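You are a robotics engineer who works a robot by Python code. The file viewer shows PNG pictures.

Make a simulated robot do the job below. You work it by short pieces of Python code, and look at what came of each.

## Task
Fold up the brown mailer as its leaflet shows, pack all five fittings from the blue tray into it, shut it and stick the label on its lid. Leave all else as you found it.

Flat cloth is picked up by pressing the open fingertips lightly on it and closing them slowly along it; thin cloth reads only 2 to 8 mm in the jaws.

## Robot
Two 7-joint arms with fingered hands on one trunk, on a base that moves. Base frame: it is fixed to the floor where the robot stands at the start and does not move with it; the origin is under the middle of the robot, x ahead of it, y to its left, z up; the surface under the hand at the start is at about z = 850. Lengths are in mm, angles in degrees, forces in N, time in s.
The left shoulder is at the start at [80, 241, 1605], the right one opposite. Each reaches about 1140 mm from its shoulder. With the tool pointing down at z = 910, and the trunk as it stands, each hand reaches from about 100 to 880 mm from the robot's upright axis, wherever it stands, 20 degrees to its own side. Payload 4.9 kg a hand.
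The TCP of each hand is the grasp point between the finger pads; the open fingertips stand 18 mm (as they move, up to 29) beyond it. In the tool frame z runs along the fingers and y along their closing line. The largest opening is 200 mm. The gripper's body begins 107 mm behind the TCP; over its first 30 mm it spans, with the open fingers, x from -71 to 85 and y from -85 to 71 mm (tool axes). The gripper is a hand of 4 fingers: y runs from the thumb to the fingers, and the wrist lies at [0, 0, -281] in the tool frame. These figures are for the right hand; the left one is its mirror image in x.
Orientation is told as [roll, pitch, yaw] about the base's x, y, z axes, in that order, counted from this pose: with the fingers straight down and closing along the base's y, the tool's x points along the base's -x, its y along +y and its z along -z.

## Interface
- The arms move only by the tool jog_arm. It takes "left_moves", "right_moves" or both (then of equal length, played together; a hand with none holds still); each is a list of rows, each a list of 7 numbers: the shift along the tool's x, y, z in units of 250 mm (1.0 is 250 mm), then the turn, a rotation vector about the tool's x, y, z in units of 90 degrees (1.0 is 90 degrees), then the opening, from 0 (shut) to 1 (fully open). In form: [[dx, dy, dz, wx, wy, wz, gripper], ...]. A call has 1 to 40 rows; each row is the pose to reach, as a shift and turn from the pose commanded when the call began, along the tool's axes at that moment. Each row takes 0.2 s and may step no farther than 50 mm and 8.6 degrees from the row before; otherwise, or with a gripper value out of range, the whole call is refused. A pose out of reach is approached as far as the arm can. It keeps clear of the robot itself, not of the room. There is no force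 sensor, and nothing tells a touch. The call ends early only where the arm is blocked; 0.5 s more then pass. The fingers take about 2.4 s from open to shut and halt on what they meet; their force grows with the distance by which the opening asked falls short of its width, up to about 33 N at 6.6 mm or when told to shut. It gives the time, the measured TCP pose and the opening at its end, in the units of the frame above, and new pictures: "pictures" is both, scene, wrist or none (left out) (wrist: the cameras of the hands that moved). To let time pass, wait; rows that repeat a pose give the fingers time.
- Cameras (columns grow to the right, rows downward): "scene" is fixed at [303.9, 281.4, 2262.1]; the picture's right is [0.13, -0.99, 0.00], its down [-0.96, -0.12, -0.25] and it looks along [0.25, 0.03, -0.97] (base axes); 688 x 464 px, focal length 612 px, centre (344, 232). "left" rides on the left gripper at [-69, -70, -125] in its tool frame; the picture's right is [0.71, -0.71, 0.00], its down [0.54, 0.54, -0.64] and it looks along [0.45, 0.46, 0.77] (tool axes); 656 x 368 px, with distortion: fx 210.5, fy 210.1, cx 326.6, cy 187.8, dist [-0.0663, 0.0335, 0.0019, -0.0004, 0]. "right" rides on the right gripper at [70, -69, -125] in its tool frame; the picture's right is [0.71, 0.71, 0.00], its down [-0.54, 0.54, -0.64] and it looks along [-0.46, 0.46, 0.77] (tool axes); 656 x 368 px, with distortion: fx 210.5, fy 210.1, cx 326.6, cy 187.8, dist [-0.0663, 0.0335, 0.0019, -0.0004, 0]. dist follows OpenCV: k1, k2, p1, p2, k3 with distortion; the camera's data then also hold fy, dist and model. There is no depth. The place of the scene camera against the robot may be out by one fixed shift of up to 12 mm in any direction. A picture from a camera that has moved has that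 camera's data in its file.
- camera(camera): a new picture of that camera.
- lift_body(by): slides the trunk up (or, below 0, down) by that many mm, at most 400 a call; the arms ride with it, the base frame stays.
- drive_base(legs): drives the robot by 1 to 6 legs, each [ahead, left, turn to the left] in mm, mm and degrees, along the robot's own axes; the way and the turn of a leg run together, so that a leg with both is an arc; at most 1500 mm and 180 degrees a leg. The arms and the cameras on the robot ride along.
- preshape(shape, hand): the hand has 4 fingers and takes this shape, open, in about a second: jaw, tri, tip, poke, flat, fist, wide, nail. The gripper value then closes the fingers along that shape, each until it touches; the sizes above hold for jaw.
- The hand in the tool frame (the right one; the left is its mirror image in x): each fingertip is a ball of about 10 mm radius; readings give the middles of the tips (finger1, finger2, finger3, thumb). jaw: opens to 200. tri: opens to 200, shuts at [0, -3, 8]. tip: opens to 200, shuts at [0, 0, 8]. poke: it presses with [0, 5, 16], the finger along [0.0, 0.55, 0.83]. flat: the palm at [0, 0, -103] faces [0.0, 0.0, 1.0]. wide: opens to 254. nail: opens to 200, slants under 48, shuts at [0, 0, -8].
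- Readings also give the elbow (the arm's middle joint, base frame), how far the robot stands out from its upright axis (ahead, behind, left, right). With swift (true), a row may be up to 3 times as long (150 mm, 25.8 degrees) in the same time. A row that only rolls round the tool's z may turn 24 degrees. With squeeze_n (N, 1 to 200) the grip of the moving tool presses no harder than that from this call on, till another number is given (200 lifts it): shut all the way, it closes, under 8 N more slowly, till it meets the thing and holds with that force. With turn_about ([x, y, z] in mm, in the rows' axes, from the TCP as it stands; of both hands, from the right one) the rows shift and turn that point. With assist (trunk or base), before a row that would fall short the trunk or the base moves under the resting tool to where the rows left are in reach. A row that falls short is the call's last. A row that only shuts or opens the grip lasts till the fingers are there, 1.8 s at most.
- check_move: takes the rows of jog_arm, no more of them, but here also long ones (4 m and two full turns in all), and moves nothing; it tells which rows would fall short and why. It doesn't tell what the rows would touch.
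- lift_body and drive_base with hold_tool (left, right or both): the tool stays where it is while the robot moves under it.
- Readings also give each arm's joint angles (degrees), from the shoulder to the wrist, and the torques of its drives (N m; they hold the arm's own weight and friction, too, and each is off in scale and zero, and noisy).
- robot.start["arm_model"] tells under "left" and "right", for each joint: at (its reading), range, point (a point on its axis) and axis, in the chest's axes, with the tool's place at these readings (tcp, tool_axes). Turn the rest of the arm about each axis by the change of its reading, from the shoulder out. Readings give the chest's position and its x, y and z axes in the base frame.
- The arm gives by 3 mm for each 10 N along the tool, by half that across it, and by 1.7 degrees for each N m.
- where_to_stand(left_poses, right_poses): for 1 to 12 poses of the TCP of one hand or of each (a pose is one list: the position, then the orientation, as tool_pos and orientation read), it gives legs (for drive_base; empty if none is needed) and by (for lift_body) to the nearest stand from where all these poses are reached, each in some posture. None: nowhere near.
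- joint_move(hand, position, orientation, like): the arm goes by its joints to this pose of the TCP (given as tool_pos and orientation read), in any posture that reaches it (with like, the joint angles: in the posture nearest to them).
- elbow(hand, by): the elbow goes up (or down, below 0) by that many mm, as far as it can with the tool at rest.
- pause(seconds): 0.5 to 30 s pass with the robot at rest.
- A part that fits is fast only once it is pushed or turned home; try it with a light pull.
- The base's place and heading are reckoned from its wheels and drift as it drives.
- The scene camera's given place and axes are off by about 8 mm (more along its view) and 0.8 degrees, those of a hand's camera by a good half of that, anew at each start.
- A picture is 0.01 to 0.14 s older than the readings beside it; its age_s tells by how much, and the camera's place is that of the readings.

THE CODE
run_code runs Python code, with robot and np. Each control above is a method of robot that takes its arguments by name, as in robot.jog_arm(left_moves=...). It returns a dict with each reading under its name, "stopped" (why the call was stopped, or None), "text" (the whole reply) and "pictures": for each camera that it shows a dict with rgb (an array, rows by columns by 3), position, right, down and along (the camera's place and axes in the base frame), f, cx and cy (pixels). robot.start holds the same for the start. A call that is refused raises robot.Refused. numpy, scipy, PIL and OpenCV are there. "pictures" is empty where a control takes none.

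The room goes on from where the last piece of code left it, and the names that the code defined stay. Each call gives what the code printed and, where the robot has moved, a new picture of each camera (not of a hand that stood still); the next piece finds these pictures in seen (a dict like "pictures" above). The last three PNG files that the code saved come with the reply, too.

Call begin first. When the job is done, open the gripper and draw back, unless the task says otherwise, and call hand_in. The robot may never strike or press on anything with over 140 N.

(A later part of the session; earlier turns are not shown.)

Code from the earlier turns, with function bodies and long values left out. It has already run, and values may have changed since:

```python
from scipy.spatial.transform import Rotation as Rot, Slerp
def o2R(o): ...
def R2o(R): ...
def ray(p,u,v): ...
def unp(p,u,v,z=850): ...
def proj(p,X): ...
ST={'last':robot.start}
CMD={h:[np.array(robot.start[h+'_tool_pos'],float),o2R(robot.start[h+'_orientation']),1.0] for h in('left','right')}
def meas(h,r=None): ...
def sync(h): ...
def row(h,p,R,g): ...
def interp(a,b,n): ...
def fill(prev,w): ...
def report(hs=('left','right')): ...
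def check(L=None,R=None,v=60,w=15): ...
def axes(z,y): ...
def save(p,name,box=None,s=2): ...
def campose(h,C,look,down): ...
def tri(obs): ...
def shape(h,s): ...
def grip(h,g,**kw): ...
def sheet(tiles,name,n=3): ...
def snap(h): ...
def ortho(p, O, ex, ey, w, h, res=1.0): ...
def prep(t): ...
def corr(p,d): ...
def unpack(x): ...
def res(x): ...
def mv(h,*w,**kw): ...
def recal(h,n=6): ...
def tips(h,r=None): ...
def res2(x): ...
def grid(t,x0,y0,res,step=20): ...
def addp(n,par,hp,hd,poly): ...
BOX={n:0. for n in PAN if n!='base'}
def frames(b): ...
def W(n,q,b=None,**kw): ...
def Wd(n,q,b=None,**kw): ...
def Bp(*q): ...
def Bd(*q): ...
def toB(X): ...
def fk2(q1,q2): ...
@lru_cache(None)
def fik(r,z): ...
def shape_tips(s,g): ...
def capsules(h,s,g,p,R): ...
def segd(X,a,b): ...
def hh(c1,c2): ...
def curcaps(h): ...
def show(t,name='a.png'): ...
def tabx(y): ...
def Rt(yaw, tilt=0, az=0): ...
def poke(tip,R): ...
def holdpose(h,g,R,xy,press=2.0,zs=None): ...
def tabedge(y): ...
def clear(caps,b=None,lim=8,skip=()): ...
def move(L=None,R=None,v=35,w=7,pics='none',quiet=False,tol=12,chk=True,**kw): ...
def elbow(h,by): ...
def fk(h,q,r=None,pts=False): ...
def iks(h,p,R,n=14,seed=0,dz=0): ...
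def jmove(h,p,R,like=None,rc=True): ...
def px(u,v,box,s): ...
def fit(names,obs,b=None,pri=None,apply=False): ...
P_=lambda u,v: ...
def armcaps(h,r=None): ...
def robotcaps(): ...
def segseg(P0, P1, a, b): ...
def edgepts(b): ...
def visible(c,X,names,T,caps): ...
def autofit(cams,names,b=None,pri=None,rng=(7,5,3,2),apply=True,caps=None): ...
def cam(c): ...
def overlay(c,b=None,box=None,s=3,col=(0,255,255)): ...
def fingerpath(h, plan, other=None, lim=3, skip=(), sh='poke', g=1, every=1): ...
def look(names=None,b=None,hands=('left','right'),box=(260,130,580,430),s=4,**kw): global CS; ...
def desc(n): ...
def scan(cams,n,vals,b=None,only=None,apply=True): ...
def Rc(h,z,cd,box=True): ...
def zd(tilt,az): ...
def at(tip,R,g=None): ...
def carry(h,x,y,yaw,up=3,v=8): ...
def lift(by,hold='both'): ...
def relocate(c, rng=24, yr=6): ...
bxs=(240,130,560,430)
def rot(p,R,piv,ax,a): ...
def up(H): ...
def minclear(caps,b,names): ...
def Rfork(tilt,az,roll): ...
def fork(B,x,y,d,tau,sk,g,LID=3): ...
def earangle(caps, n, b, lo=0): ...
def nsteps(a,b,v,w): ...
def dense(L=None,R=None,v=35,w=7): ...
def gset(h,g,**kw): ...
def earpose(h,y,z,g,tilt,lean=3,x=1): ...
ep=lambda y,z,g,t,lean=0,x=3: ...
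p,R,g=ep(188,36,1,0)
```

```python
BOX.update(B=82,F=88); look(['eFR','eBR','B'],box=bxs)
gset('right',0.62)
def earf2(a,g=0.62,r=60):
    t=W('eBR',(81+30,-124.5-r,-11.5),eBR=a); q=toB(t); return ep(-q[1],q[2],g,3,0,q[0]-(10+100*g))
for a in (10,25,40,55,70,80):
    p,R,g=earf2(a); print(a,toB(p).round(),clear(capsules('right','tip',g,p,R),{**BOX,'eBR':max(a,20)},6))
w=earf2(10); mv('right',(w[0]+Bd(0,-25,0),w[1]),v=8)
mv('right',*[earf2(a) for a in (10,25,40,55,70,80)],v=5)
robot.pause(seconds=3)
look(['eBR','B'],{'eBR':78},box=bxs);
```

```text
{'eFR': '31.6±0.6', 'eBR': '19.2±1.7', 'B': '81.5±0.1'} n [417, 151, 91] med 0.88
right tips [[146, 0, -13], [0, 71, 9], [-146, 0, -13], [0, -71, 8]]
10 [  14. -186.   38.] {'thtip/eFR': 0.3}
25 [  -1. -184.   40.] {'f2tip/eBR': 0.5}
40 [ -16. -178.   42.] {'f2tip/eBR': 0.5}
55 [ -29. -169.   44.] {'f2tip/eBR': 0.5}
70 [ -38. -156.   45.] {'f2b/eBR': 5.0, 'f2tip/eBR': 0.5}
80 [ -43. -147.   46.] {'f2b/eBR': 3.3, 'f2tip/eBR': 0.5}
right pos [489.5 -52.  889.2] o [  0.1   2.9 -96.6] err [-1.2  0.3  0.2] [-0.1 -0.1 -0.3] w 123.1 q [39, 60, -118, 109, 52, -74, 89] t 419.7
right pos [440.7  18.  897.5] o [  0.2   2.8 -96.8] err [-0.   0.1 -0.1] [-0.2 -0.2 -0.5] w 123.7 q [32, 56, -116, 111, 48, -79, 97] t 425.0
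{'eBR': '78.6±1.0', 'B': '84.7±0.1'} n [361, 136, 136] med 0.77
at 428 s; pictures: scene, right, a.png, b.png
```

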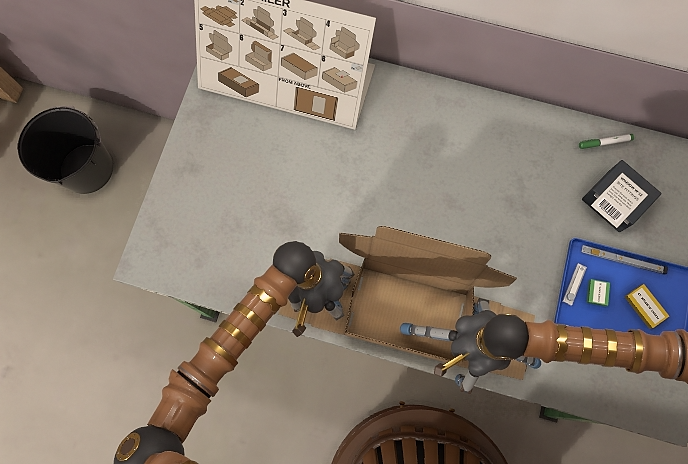

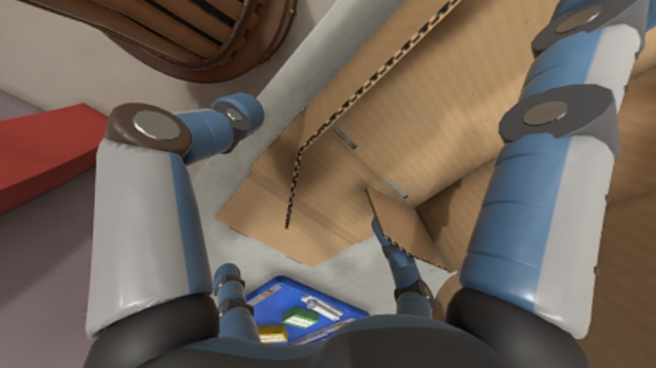

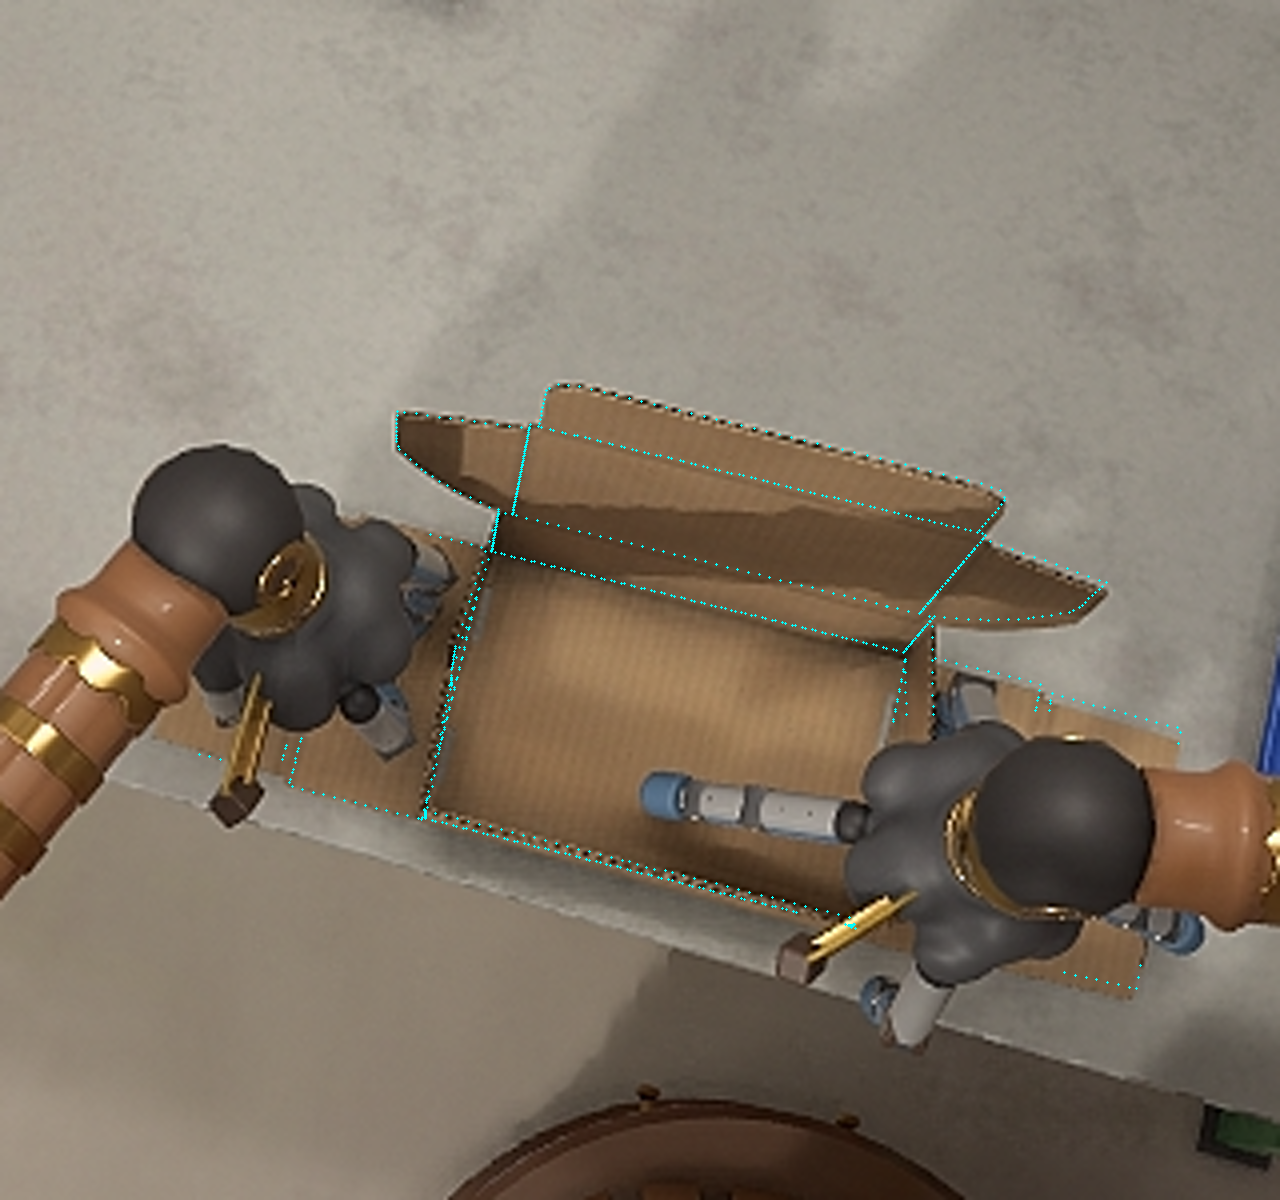

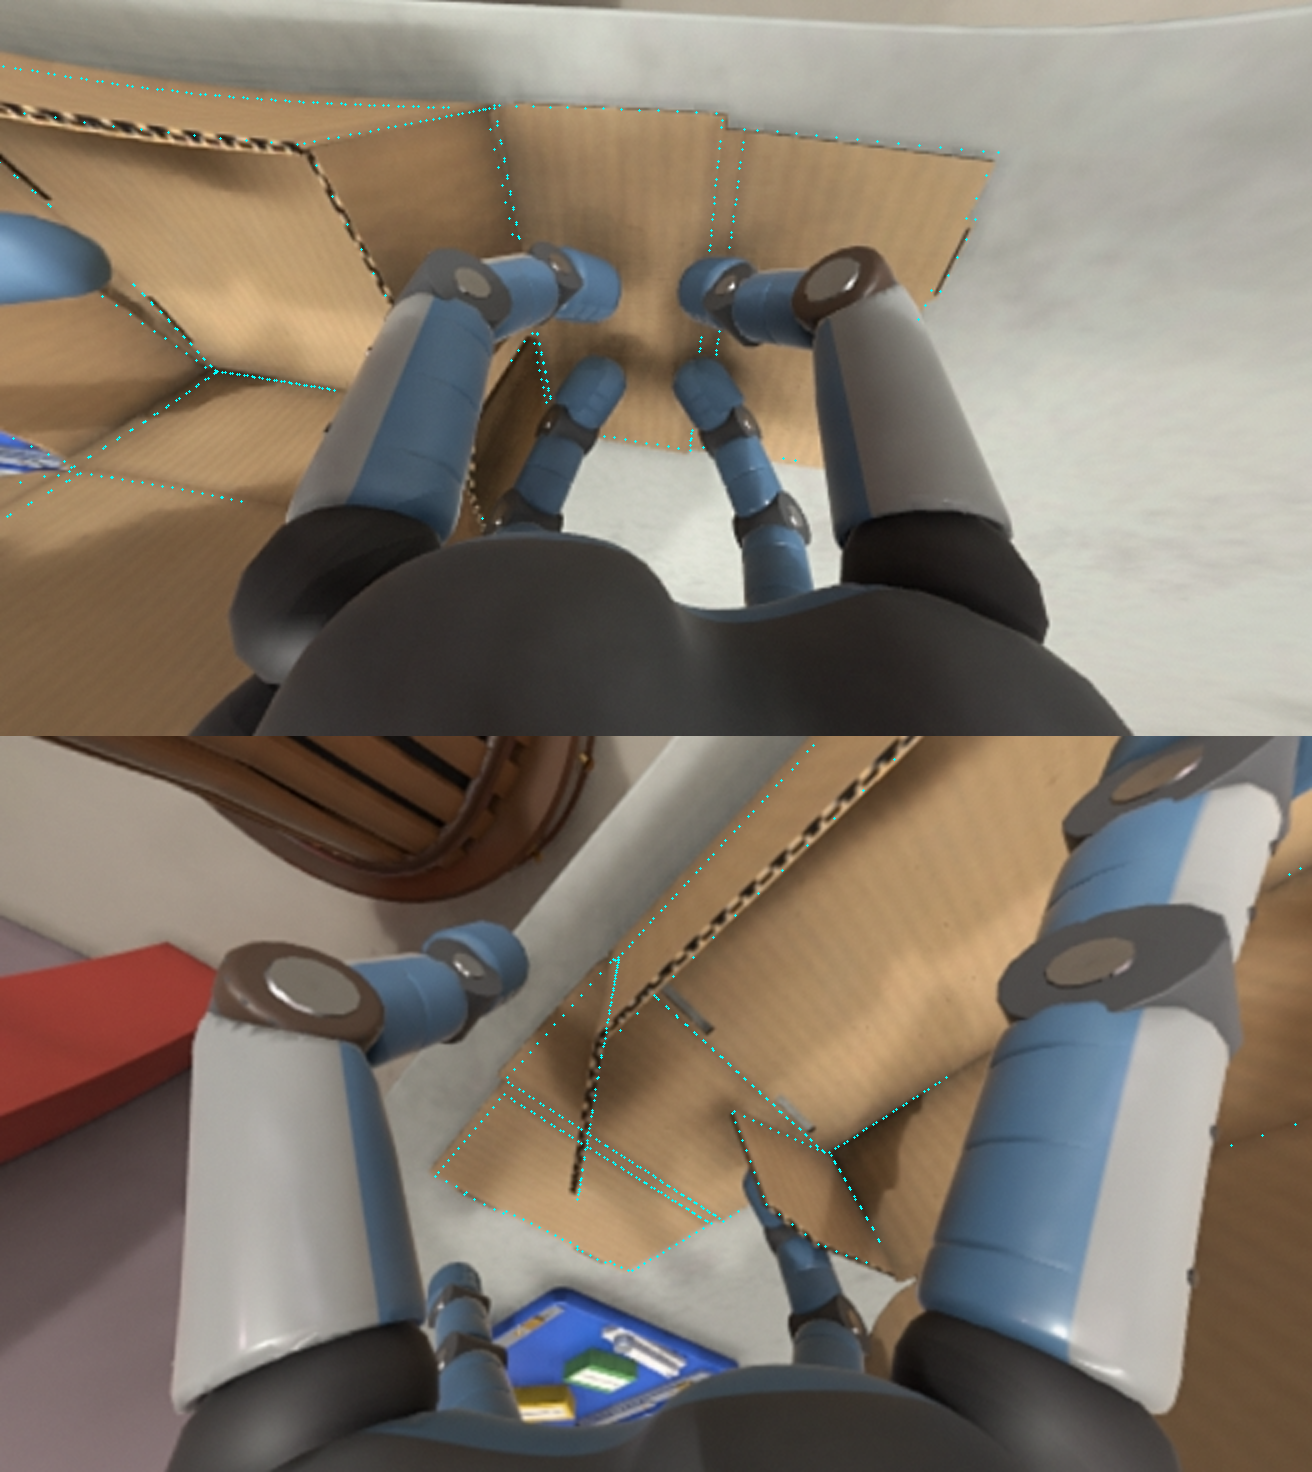

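```python
mv('right',*[earf2(a) for a in (65,50)],v=8); w=earf2(50)
mv('right',(w[0]+Bd(0,-45,0),w[1]),ep(214,30,.62,4,0,0),v=8); gset('right',0.41)
look(['x','y','yaw','eFR','eBR','B'],{'eBR':52,'B':82,'eFR':31},box=bxs)
mv('right',ep(190,28,.41,4,0,-1),ep(165,28,.41,4,0,1),ep(142,28,.41,4,0,4),v=4)
robot.pause(seconds=3)
look(['eFR','eBR','B'],{'eBR':76,'eFR':76},box=bxs)
mv('right',ep(195,40,.41,8,0,2),v=8); gset('right',0.17)
look(['eFR','eBR','B'],{'eBR':54,'eFR':52},box=bxs);
```

```text
right pos [454.3  -8.8 892.6] o [  0.2   3.  -96.7] err [ 0.1  0.6 -0.3] [-0.  -0.2 -0.4] w 124.2 q [35, 58, -118, 111, 49, -77, 94] t 429.1
right pos [475.1 -53.4 890.2] o [  0.4   4.  -96.5] err [-1.   0.9  0.7] [-0.  -0.4 -0.3] w 124.2 q [41, 60, -120, 111, 50, -73, 90] t 431.5
right tips [[142, 0, -10], [-1, 50, 7], [-146, 0, -13], [0, -51, 8]]
{'x': '496.4±0.2', 'y': '159.3±0.4', 'yaw': '-7.2±0.1', 'eFR': '33.9±0.6', 'eBR': '55.0±0.8', 'B': '84.0±0.1'} n [440, 157, 83] med 0.66
right pos [482.7  15.7 888.1] o [  0.4   3.8 -97. ] err [ 0.1 -1.6  0.6] [-0.2 -0.4  0.1] w 82.2 q [31, 57, -114, 106, 50, -76, 93] t 437.7
{'eFR': '82.5±0.7', 'eBR': '80.0±0.9', 'B': '80.1±0.1'} n [399, 142, 100] med 0.49
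right pos [472.9 -34.2 898.7] o [  0.4   8.2 -97.4] err [-1.   1.4 -0.7] [ 0.1 -0.4 -0.3] w 81.7 q [43, 59, -119, 113, 49, -71, 90] t 442.7
right tips [[138, 0, -6], [0, 26, 8], [-144, 0, -11], [1, -28, 7]]
{'eFR': '54.5±0.5', 'eBR': '57.9±1.0', 'B': '80.3±0.1'} n [439, 143, 99] med 0.49
at 445 s; pictures: scene, right, a.png, b.png
```

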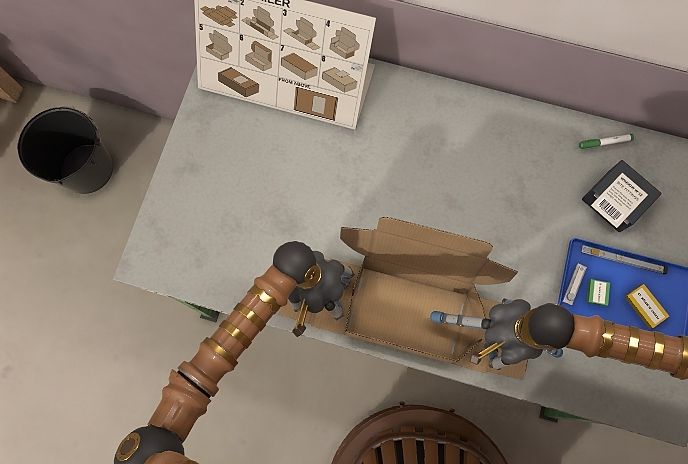

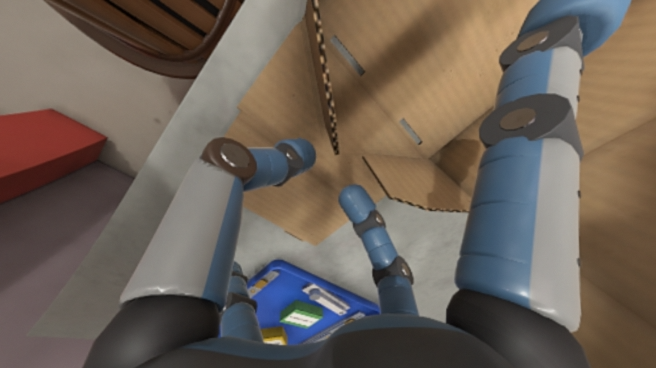

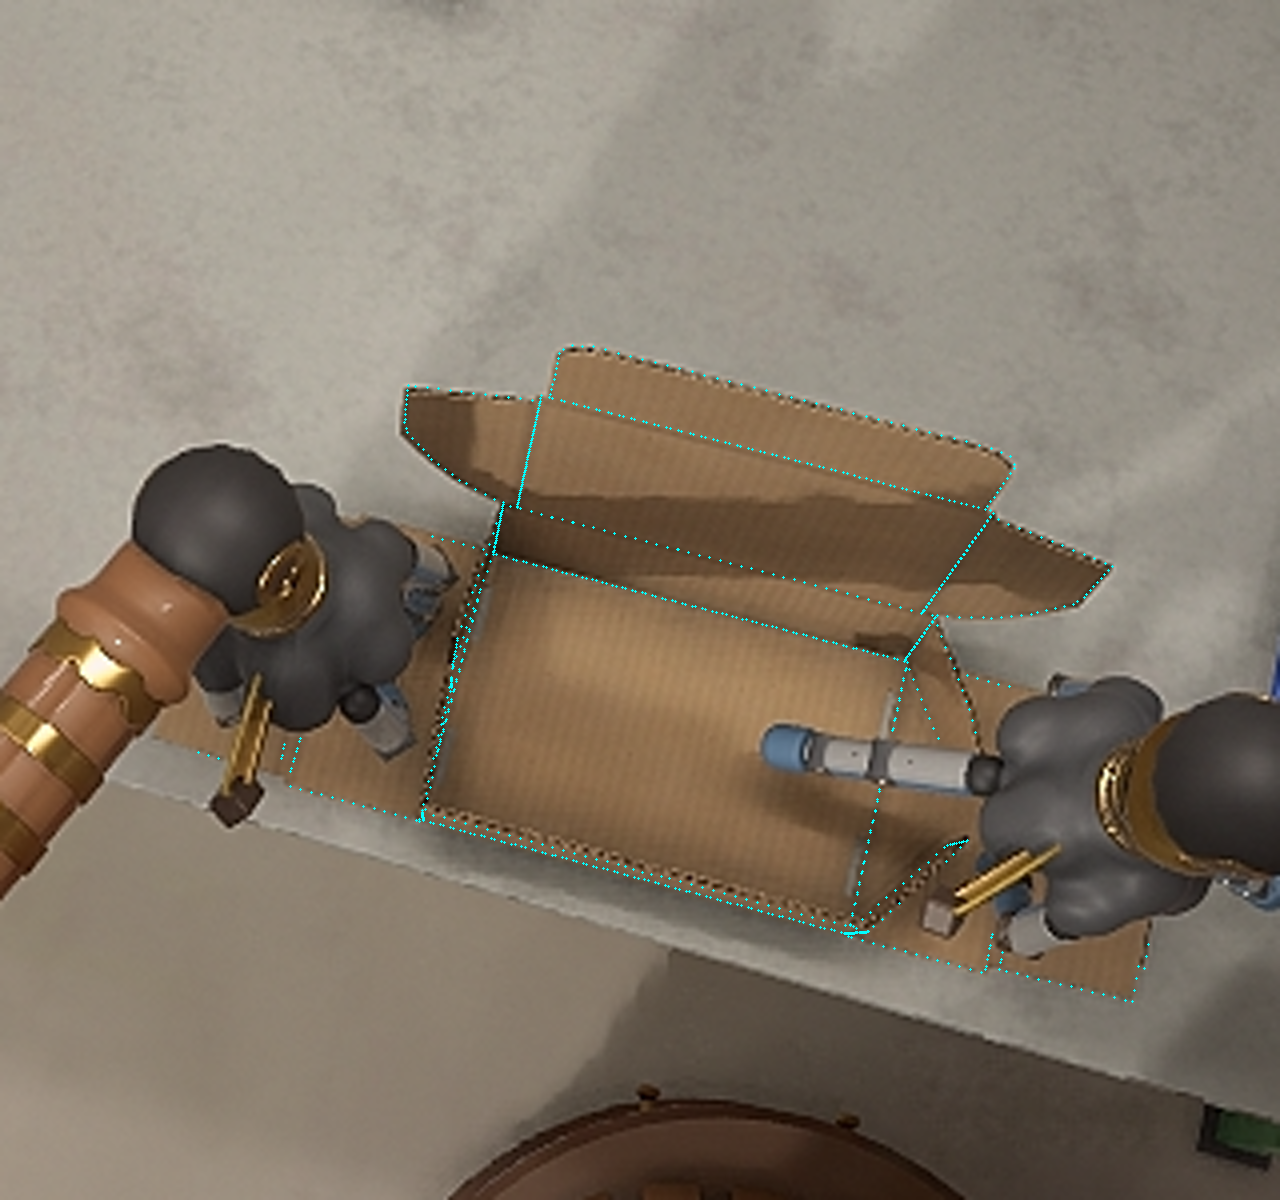

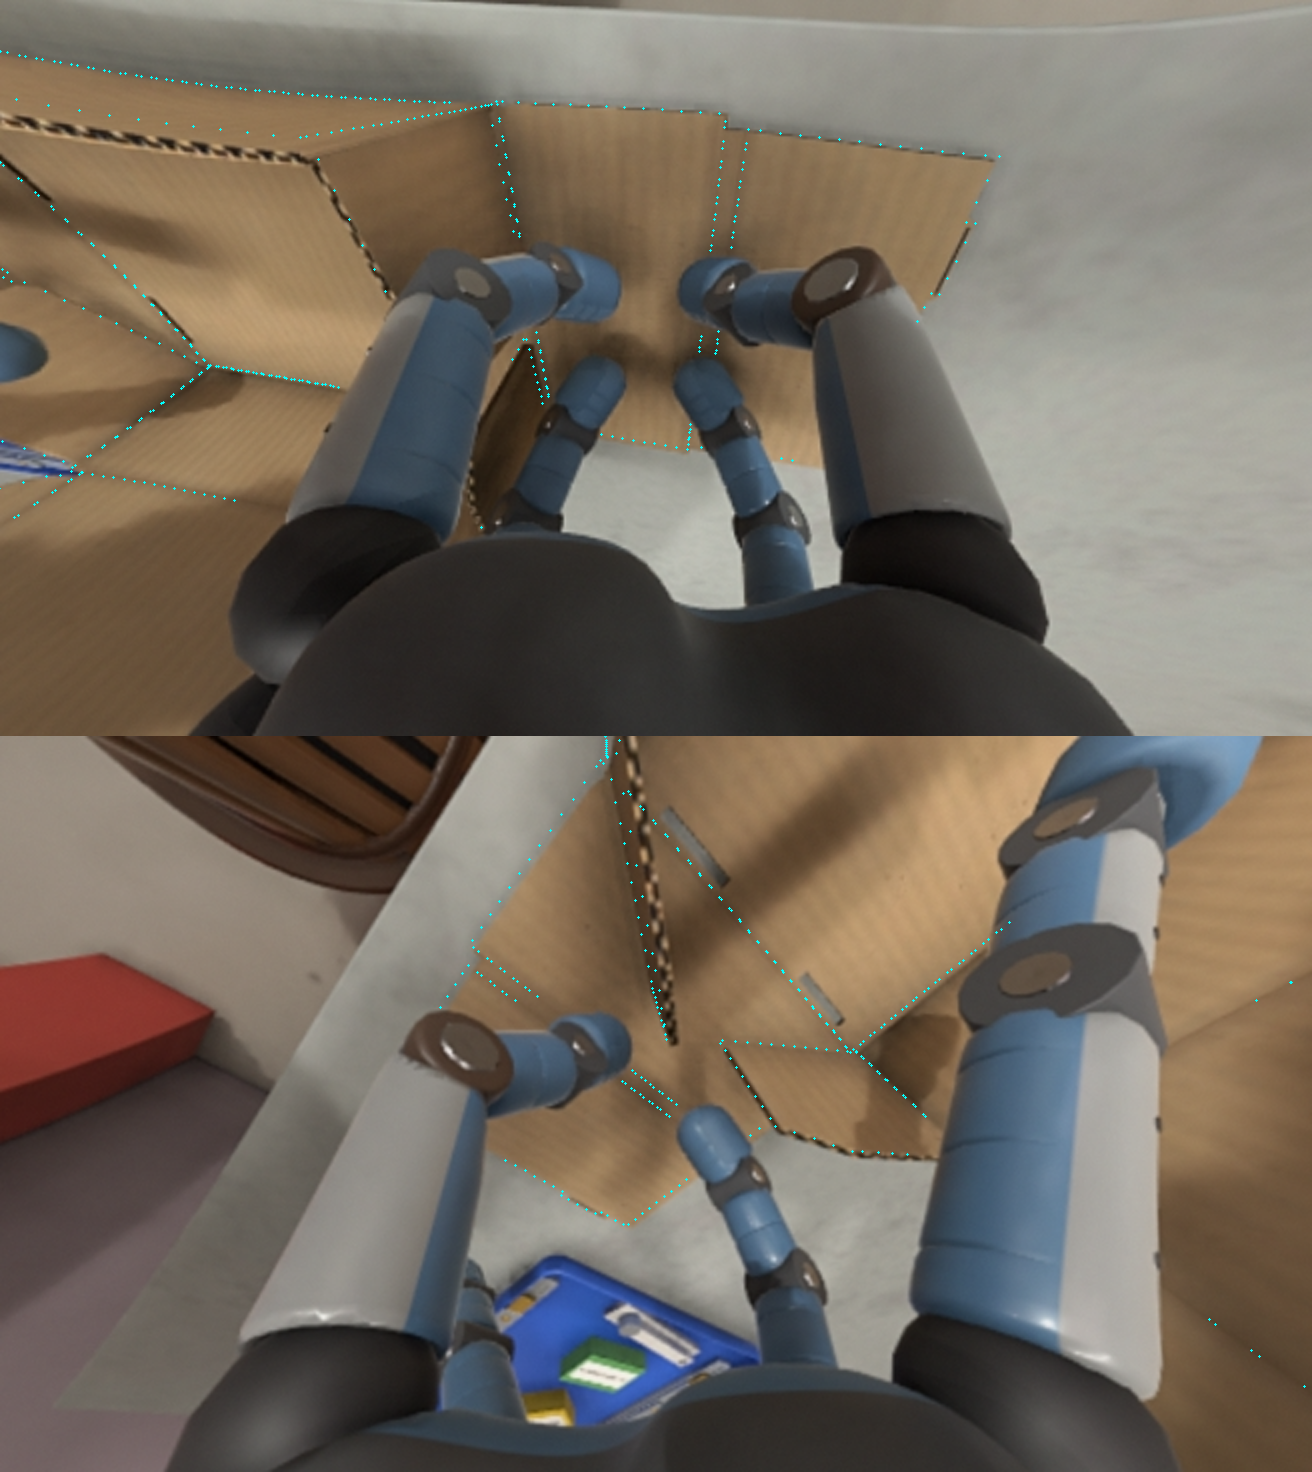

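```python
mv('right',*[ep(y,z,0.17,t,2,3) for y,z,t in [(170,42,9),(150,50,12),(135,56,16),(118,56,17),(111,56,17)]],v=4,w=2)
bt=look(['eFR','eBR','B','x','y','yaw','rx','z'],{'eFR':112,'eBR':112},box=bxs,apply=False);
```

```text
right pos [484.2  46.3 915. ] o [  2.4  17.2 -96.5] err [-0.7 -0.2 -0.1] [ 0.2 -0.3 -0. ] w 34.4 q [39, 55, -115, 112, 46, -66, 91] t 449.9
{'eFR': '116.3±0.8', 'eBR': '113.7±0.5', 'B': '80.7±0.1', 'x': '496.9±0.2', 'y': '160.8±0.4', 'yaw': '-7.0±0.1', 'rx': '-1.5±0.1', 'z': '856.8±0.5'} n [421, 156, 159] med 0.57
at 450 s; pictures: scene, right, a.png, b.png
```

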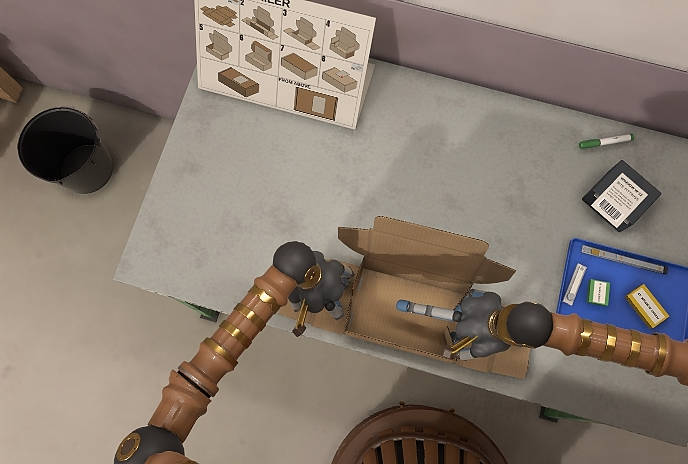

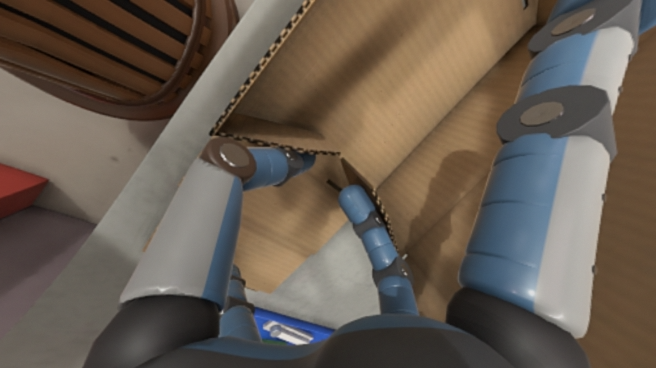

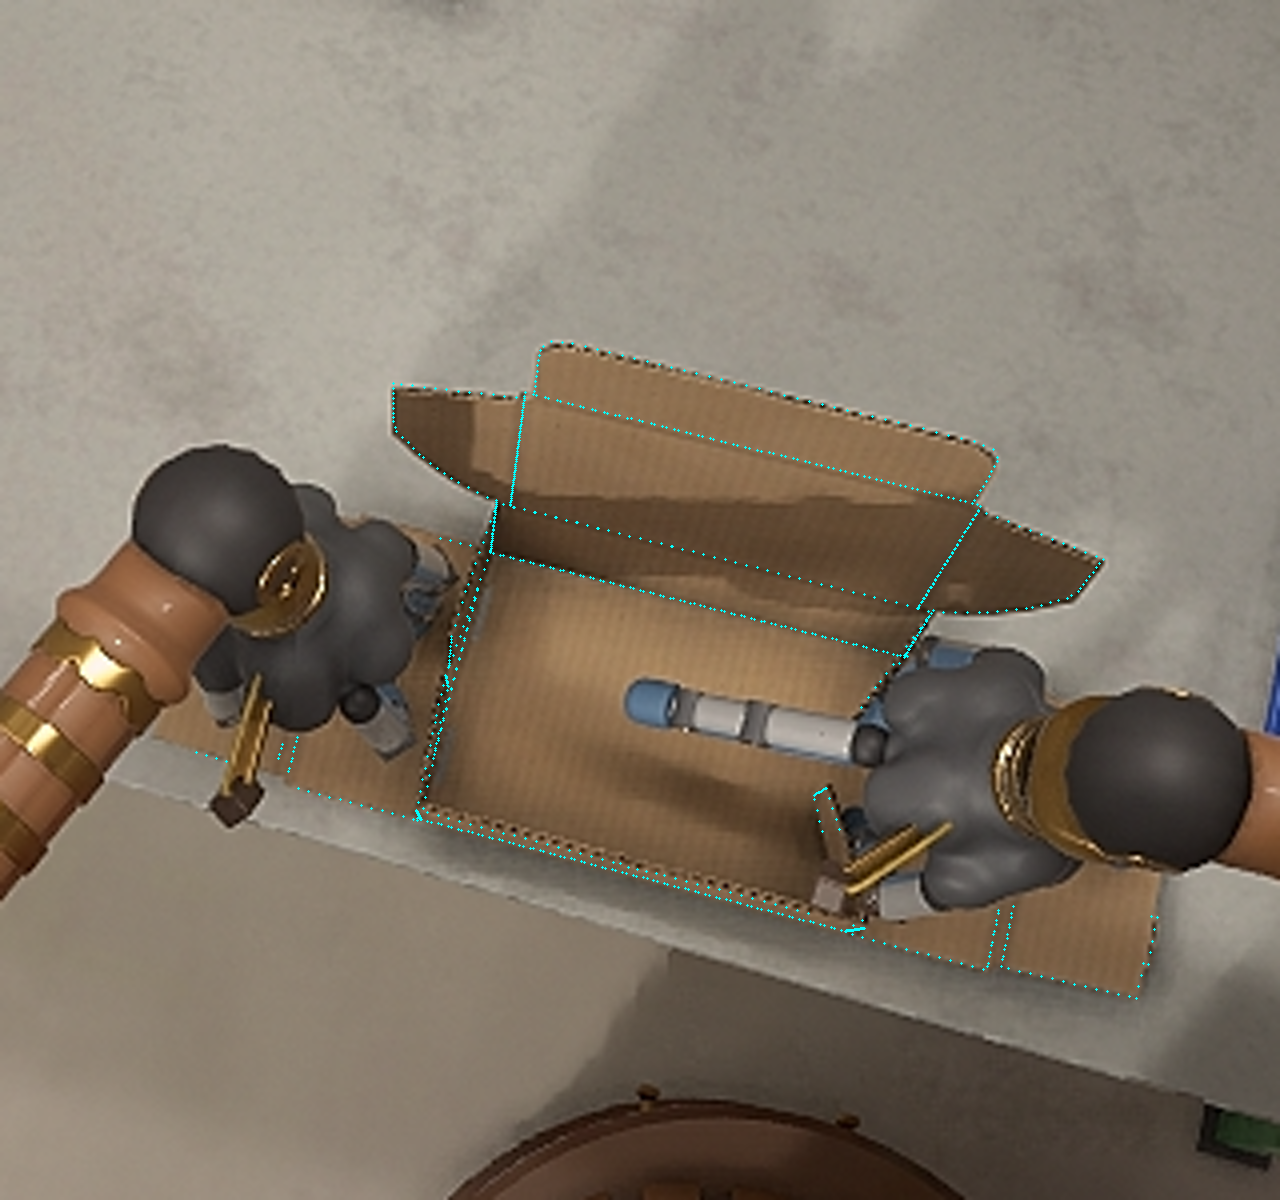

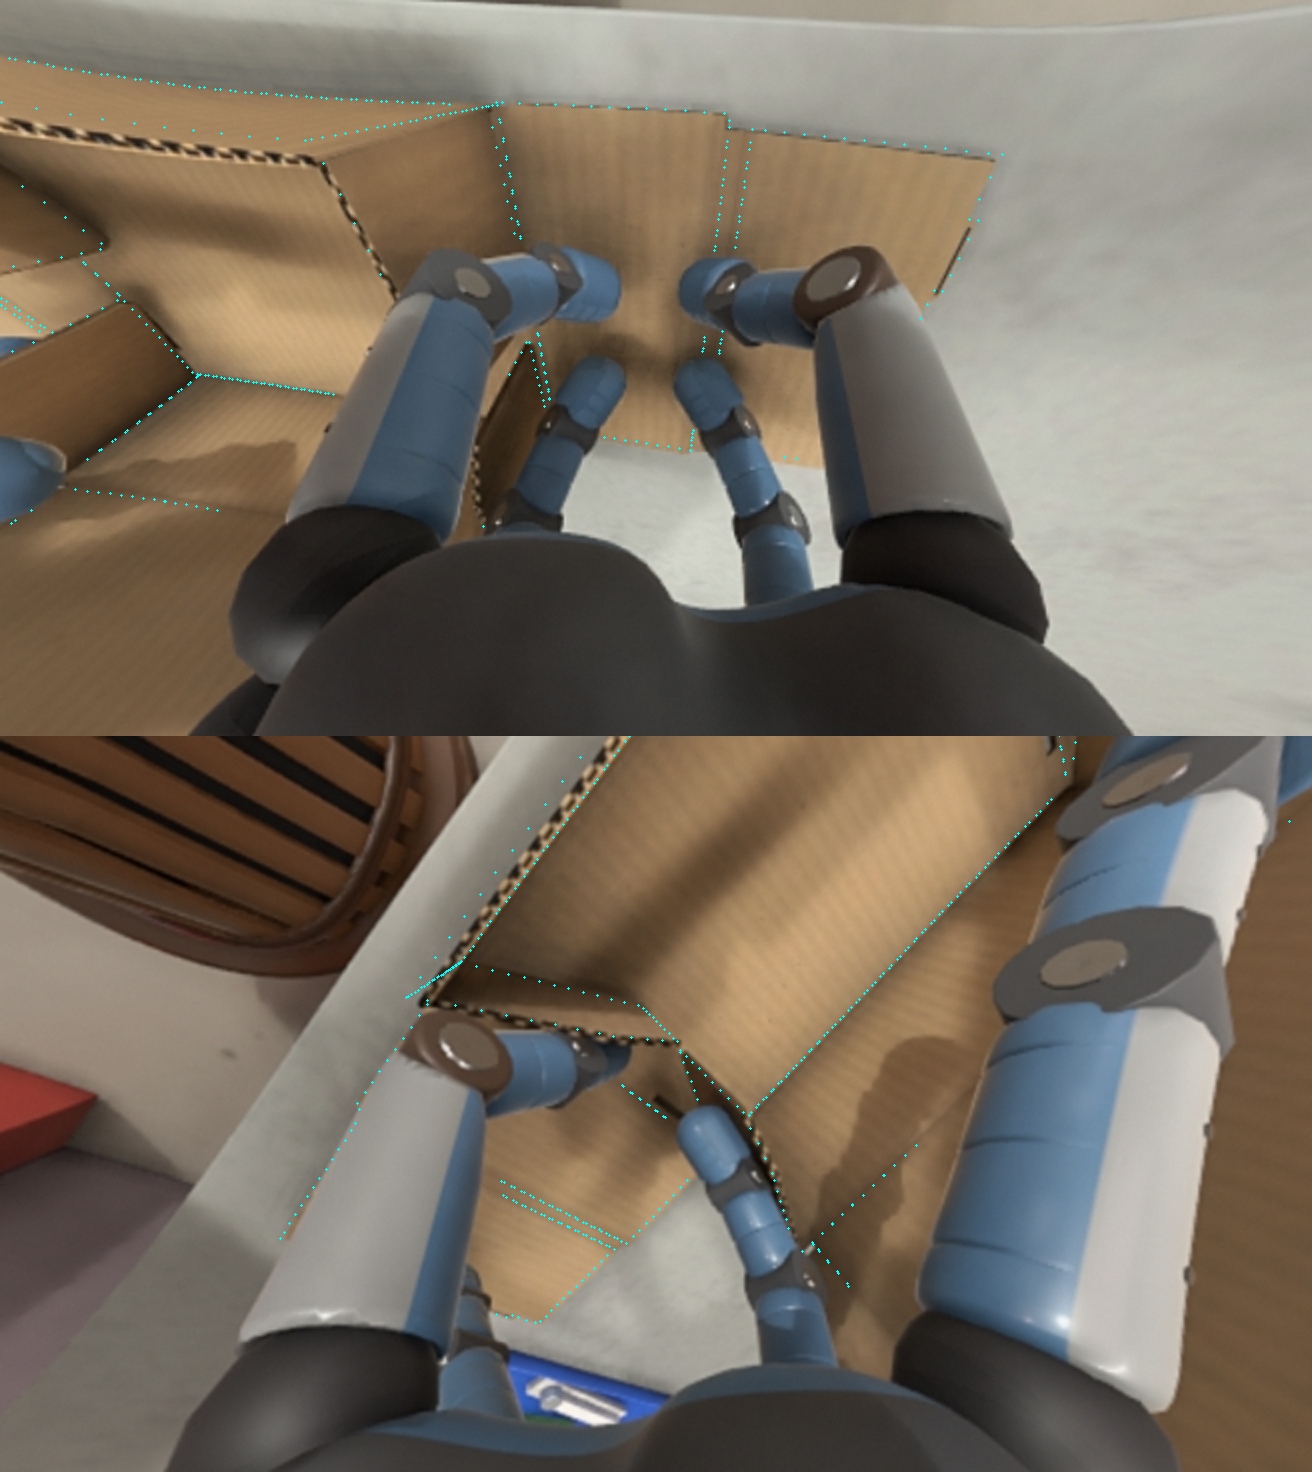

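```python
robot.pause(seconds=5)
mv('right',ep(135,56,0.17,16,2,3),ep(190,58,0.17,12,2,3),v=8)
mv('right',ep(290,110,0.17,10,2,0),ep(290,180,0.17,0,0,-10))
shape('right','jaw'); gset('right',0.3)
mv('left',(CMD['left'][0]+[0,0,20],),v=8); mv('left',(CMD['left'][0]+Bd(-20,60,120),))
look(['x','y','yaw','eFR','eBR','eFL','eBL','B','F'],{'eFR':87,'eBR':86},box=bxs);
```

```text
right pos [474.6 -30.1 917.2] o [  2.1  12.4 -96.7] err [-0.6  1.2 -0.1] [ 0.4 -0.1  0. ] w 33.0 q [46, 60, -120, 116, 47, -68, 90] t 457.3
right pos [ 448.  -127.  1039.7] o [  0.4   0.2 -97.4] err [-2.3  0.2  0.2] [ 0.1 -0.4 -0.2] w 33.0 q [49, 73, -114, 131, 61, -84, 95] t 459.3
right tips [[38, 0, 8], [0, 39, 8], [-38, 0, 9], [0, -39, 8]]
left pos [517.4 345.3 892.6] o [   8.7   -8.3 -141.9] err [-0.4  1.  -0.1] [-0.  -0.2  0. ] w 40.7 q [85, 51, -110, 105, 58, -79, -24] t 464.3
left pos [ 505.7  406.6 1011.5] o [   8.8   -8.2 -141.9] err [ 0.3  0.3 -1.2] [-0.  -0.4  0.1] w 40.7 q [90, 59, -102, 114, 68, -88, -24] t 465.7
{'x': '497.3±0.2', 'y': '160.2±0.3', 'yaw': '-7.0±0.1', 'eFR': '89.2±1.1', 'eBR': '85.0±0.5', 'eFL': '83.8±0.7', 'eBL': '84.2±0.8', 'B': '77.2±0.1', 'F': '84.9±0.3'} n [515, 341, 119] med 0.55
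at 466 s; pictures: scene, right, left, a.png, b.png
```

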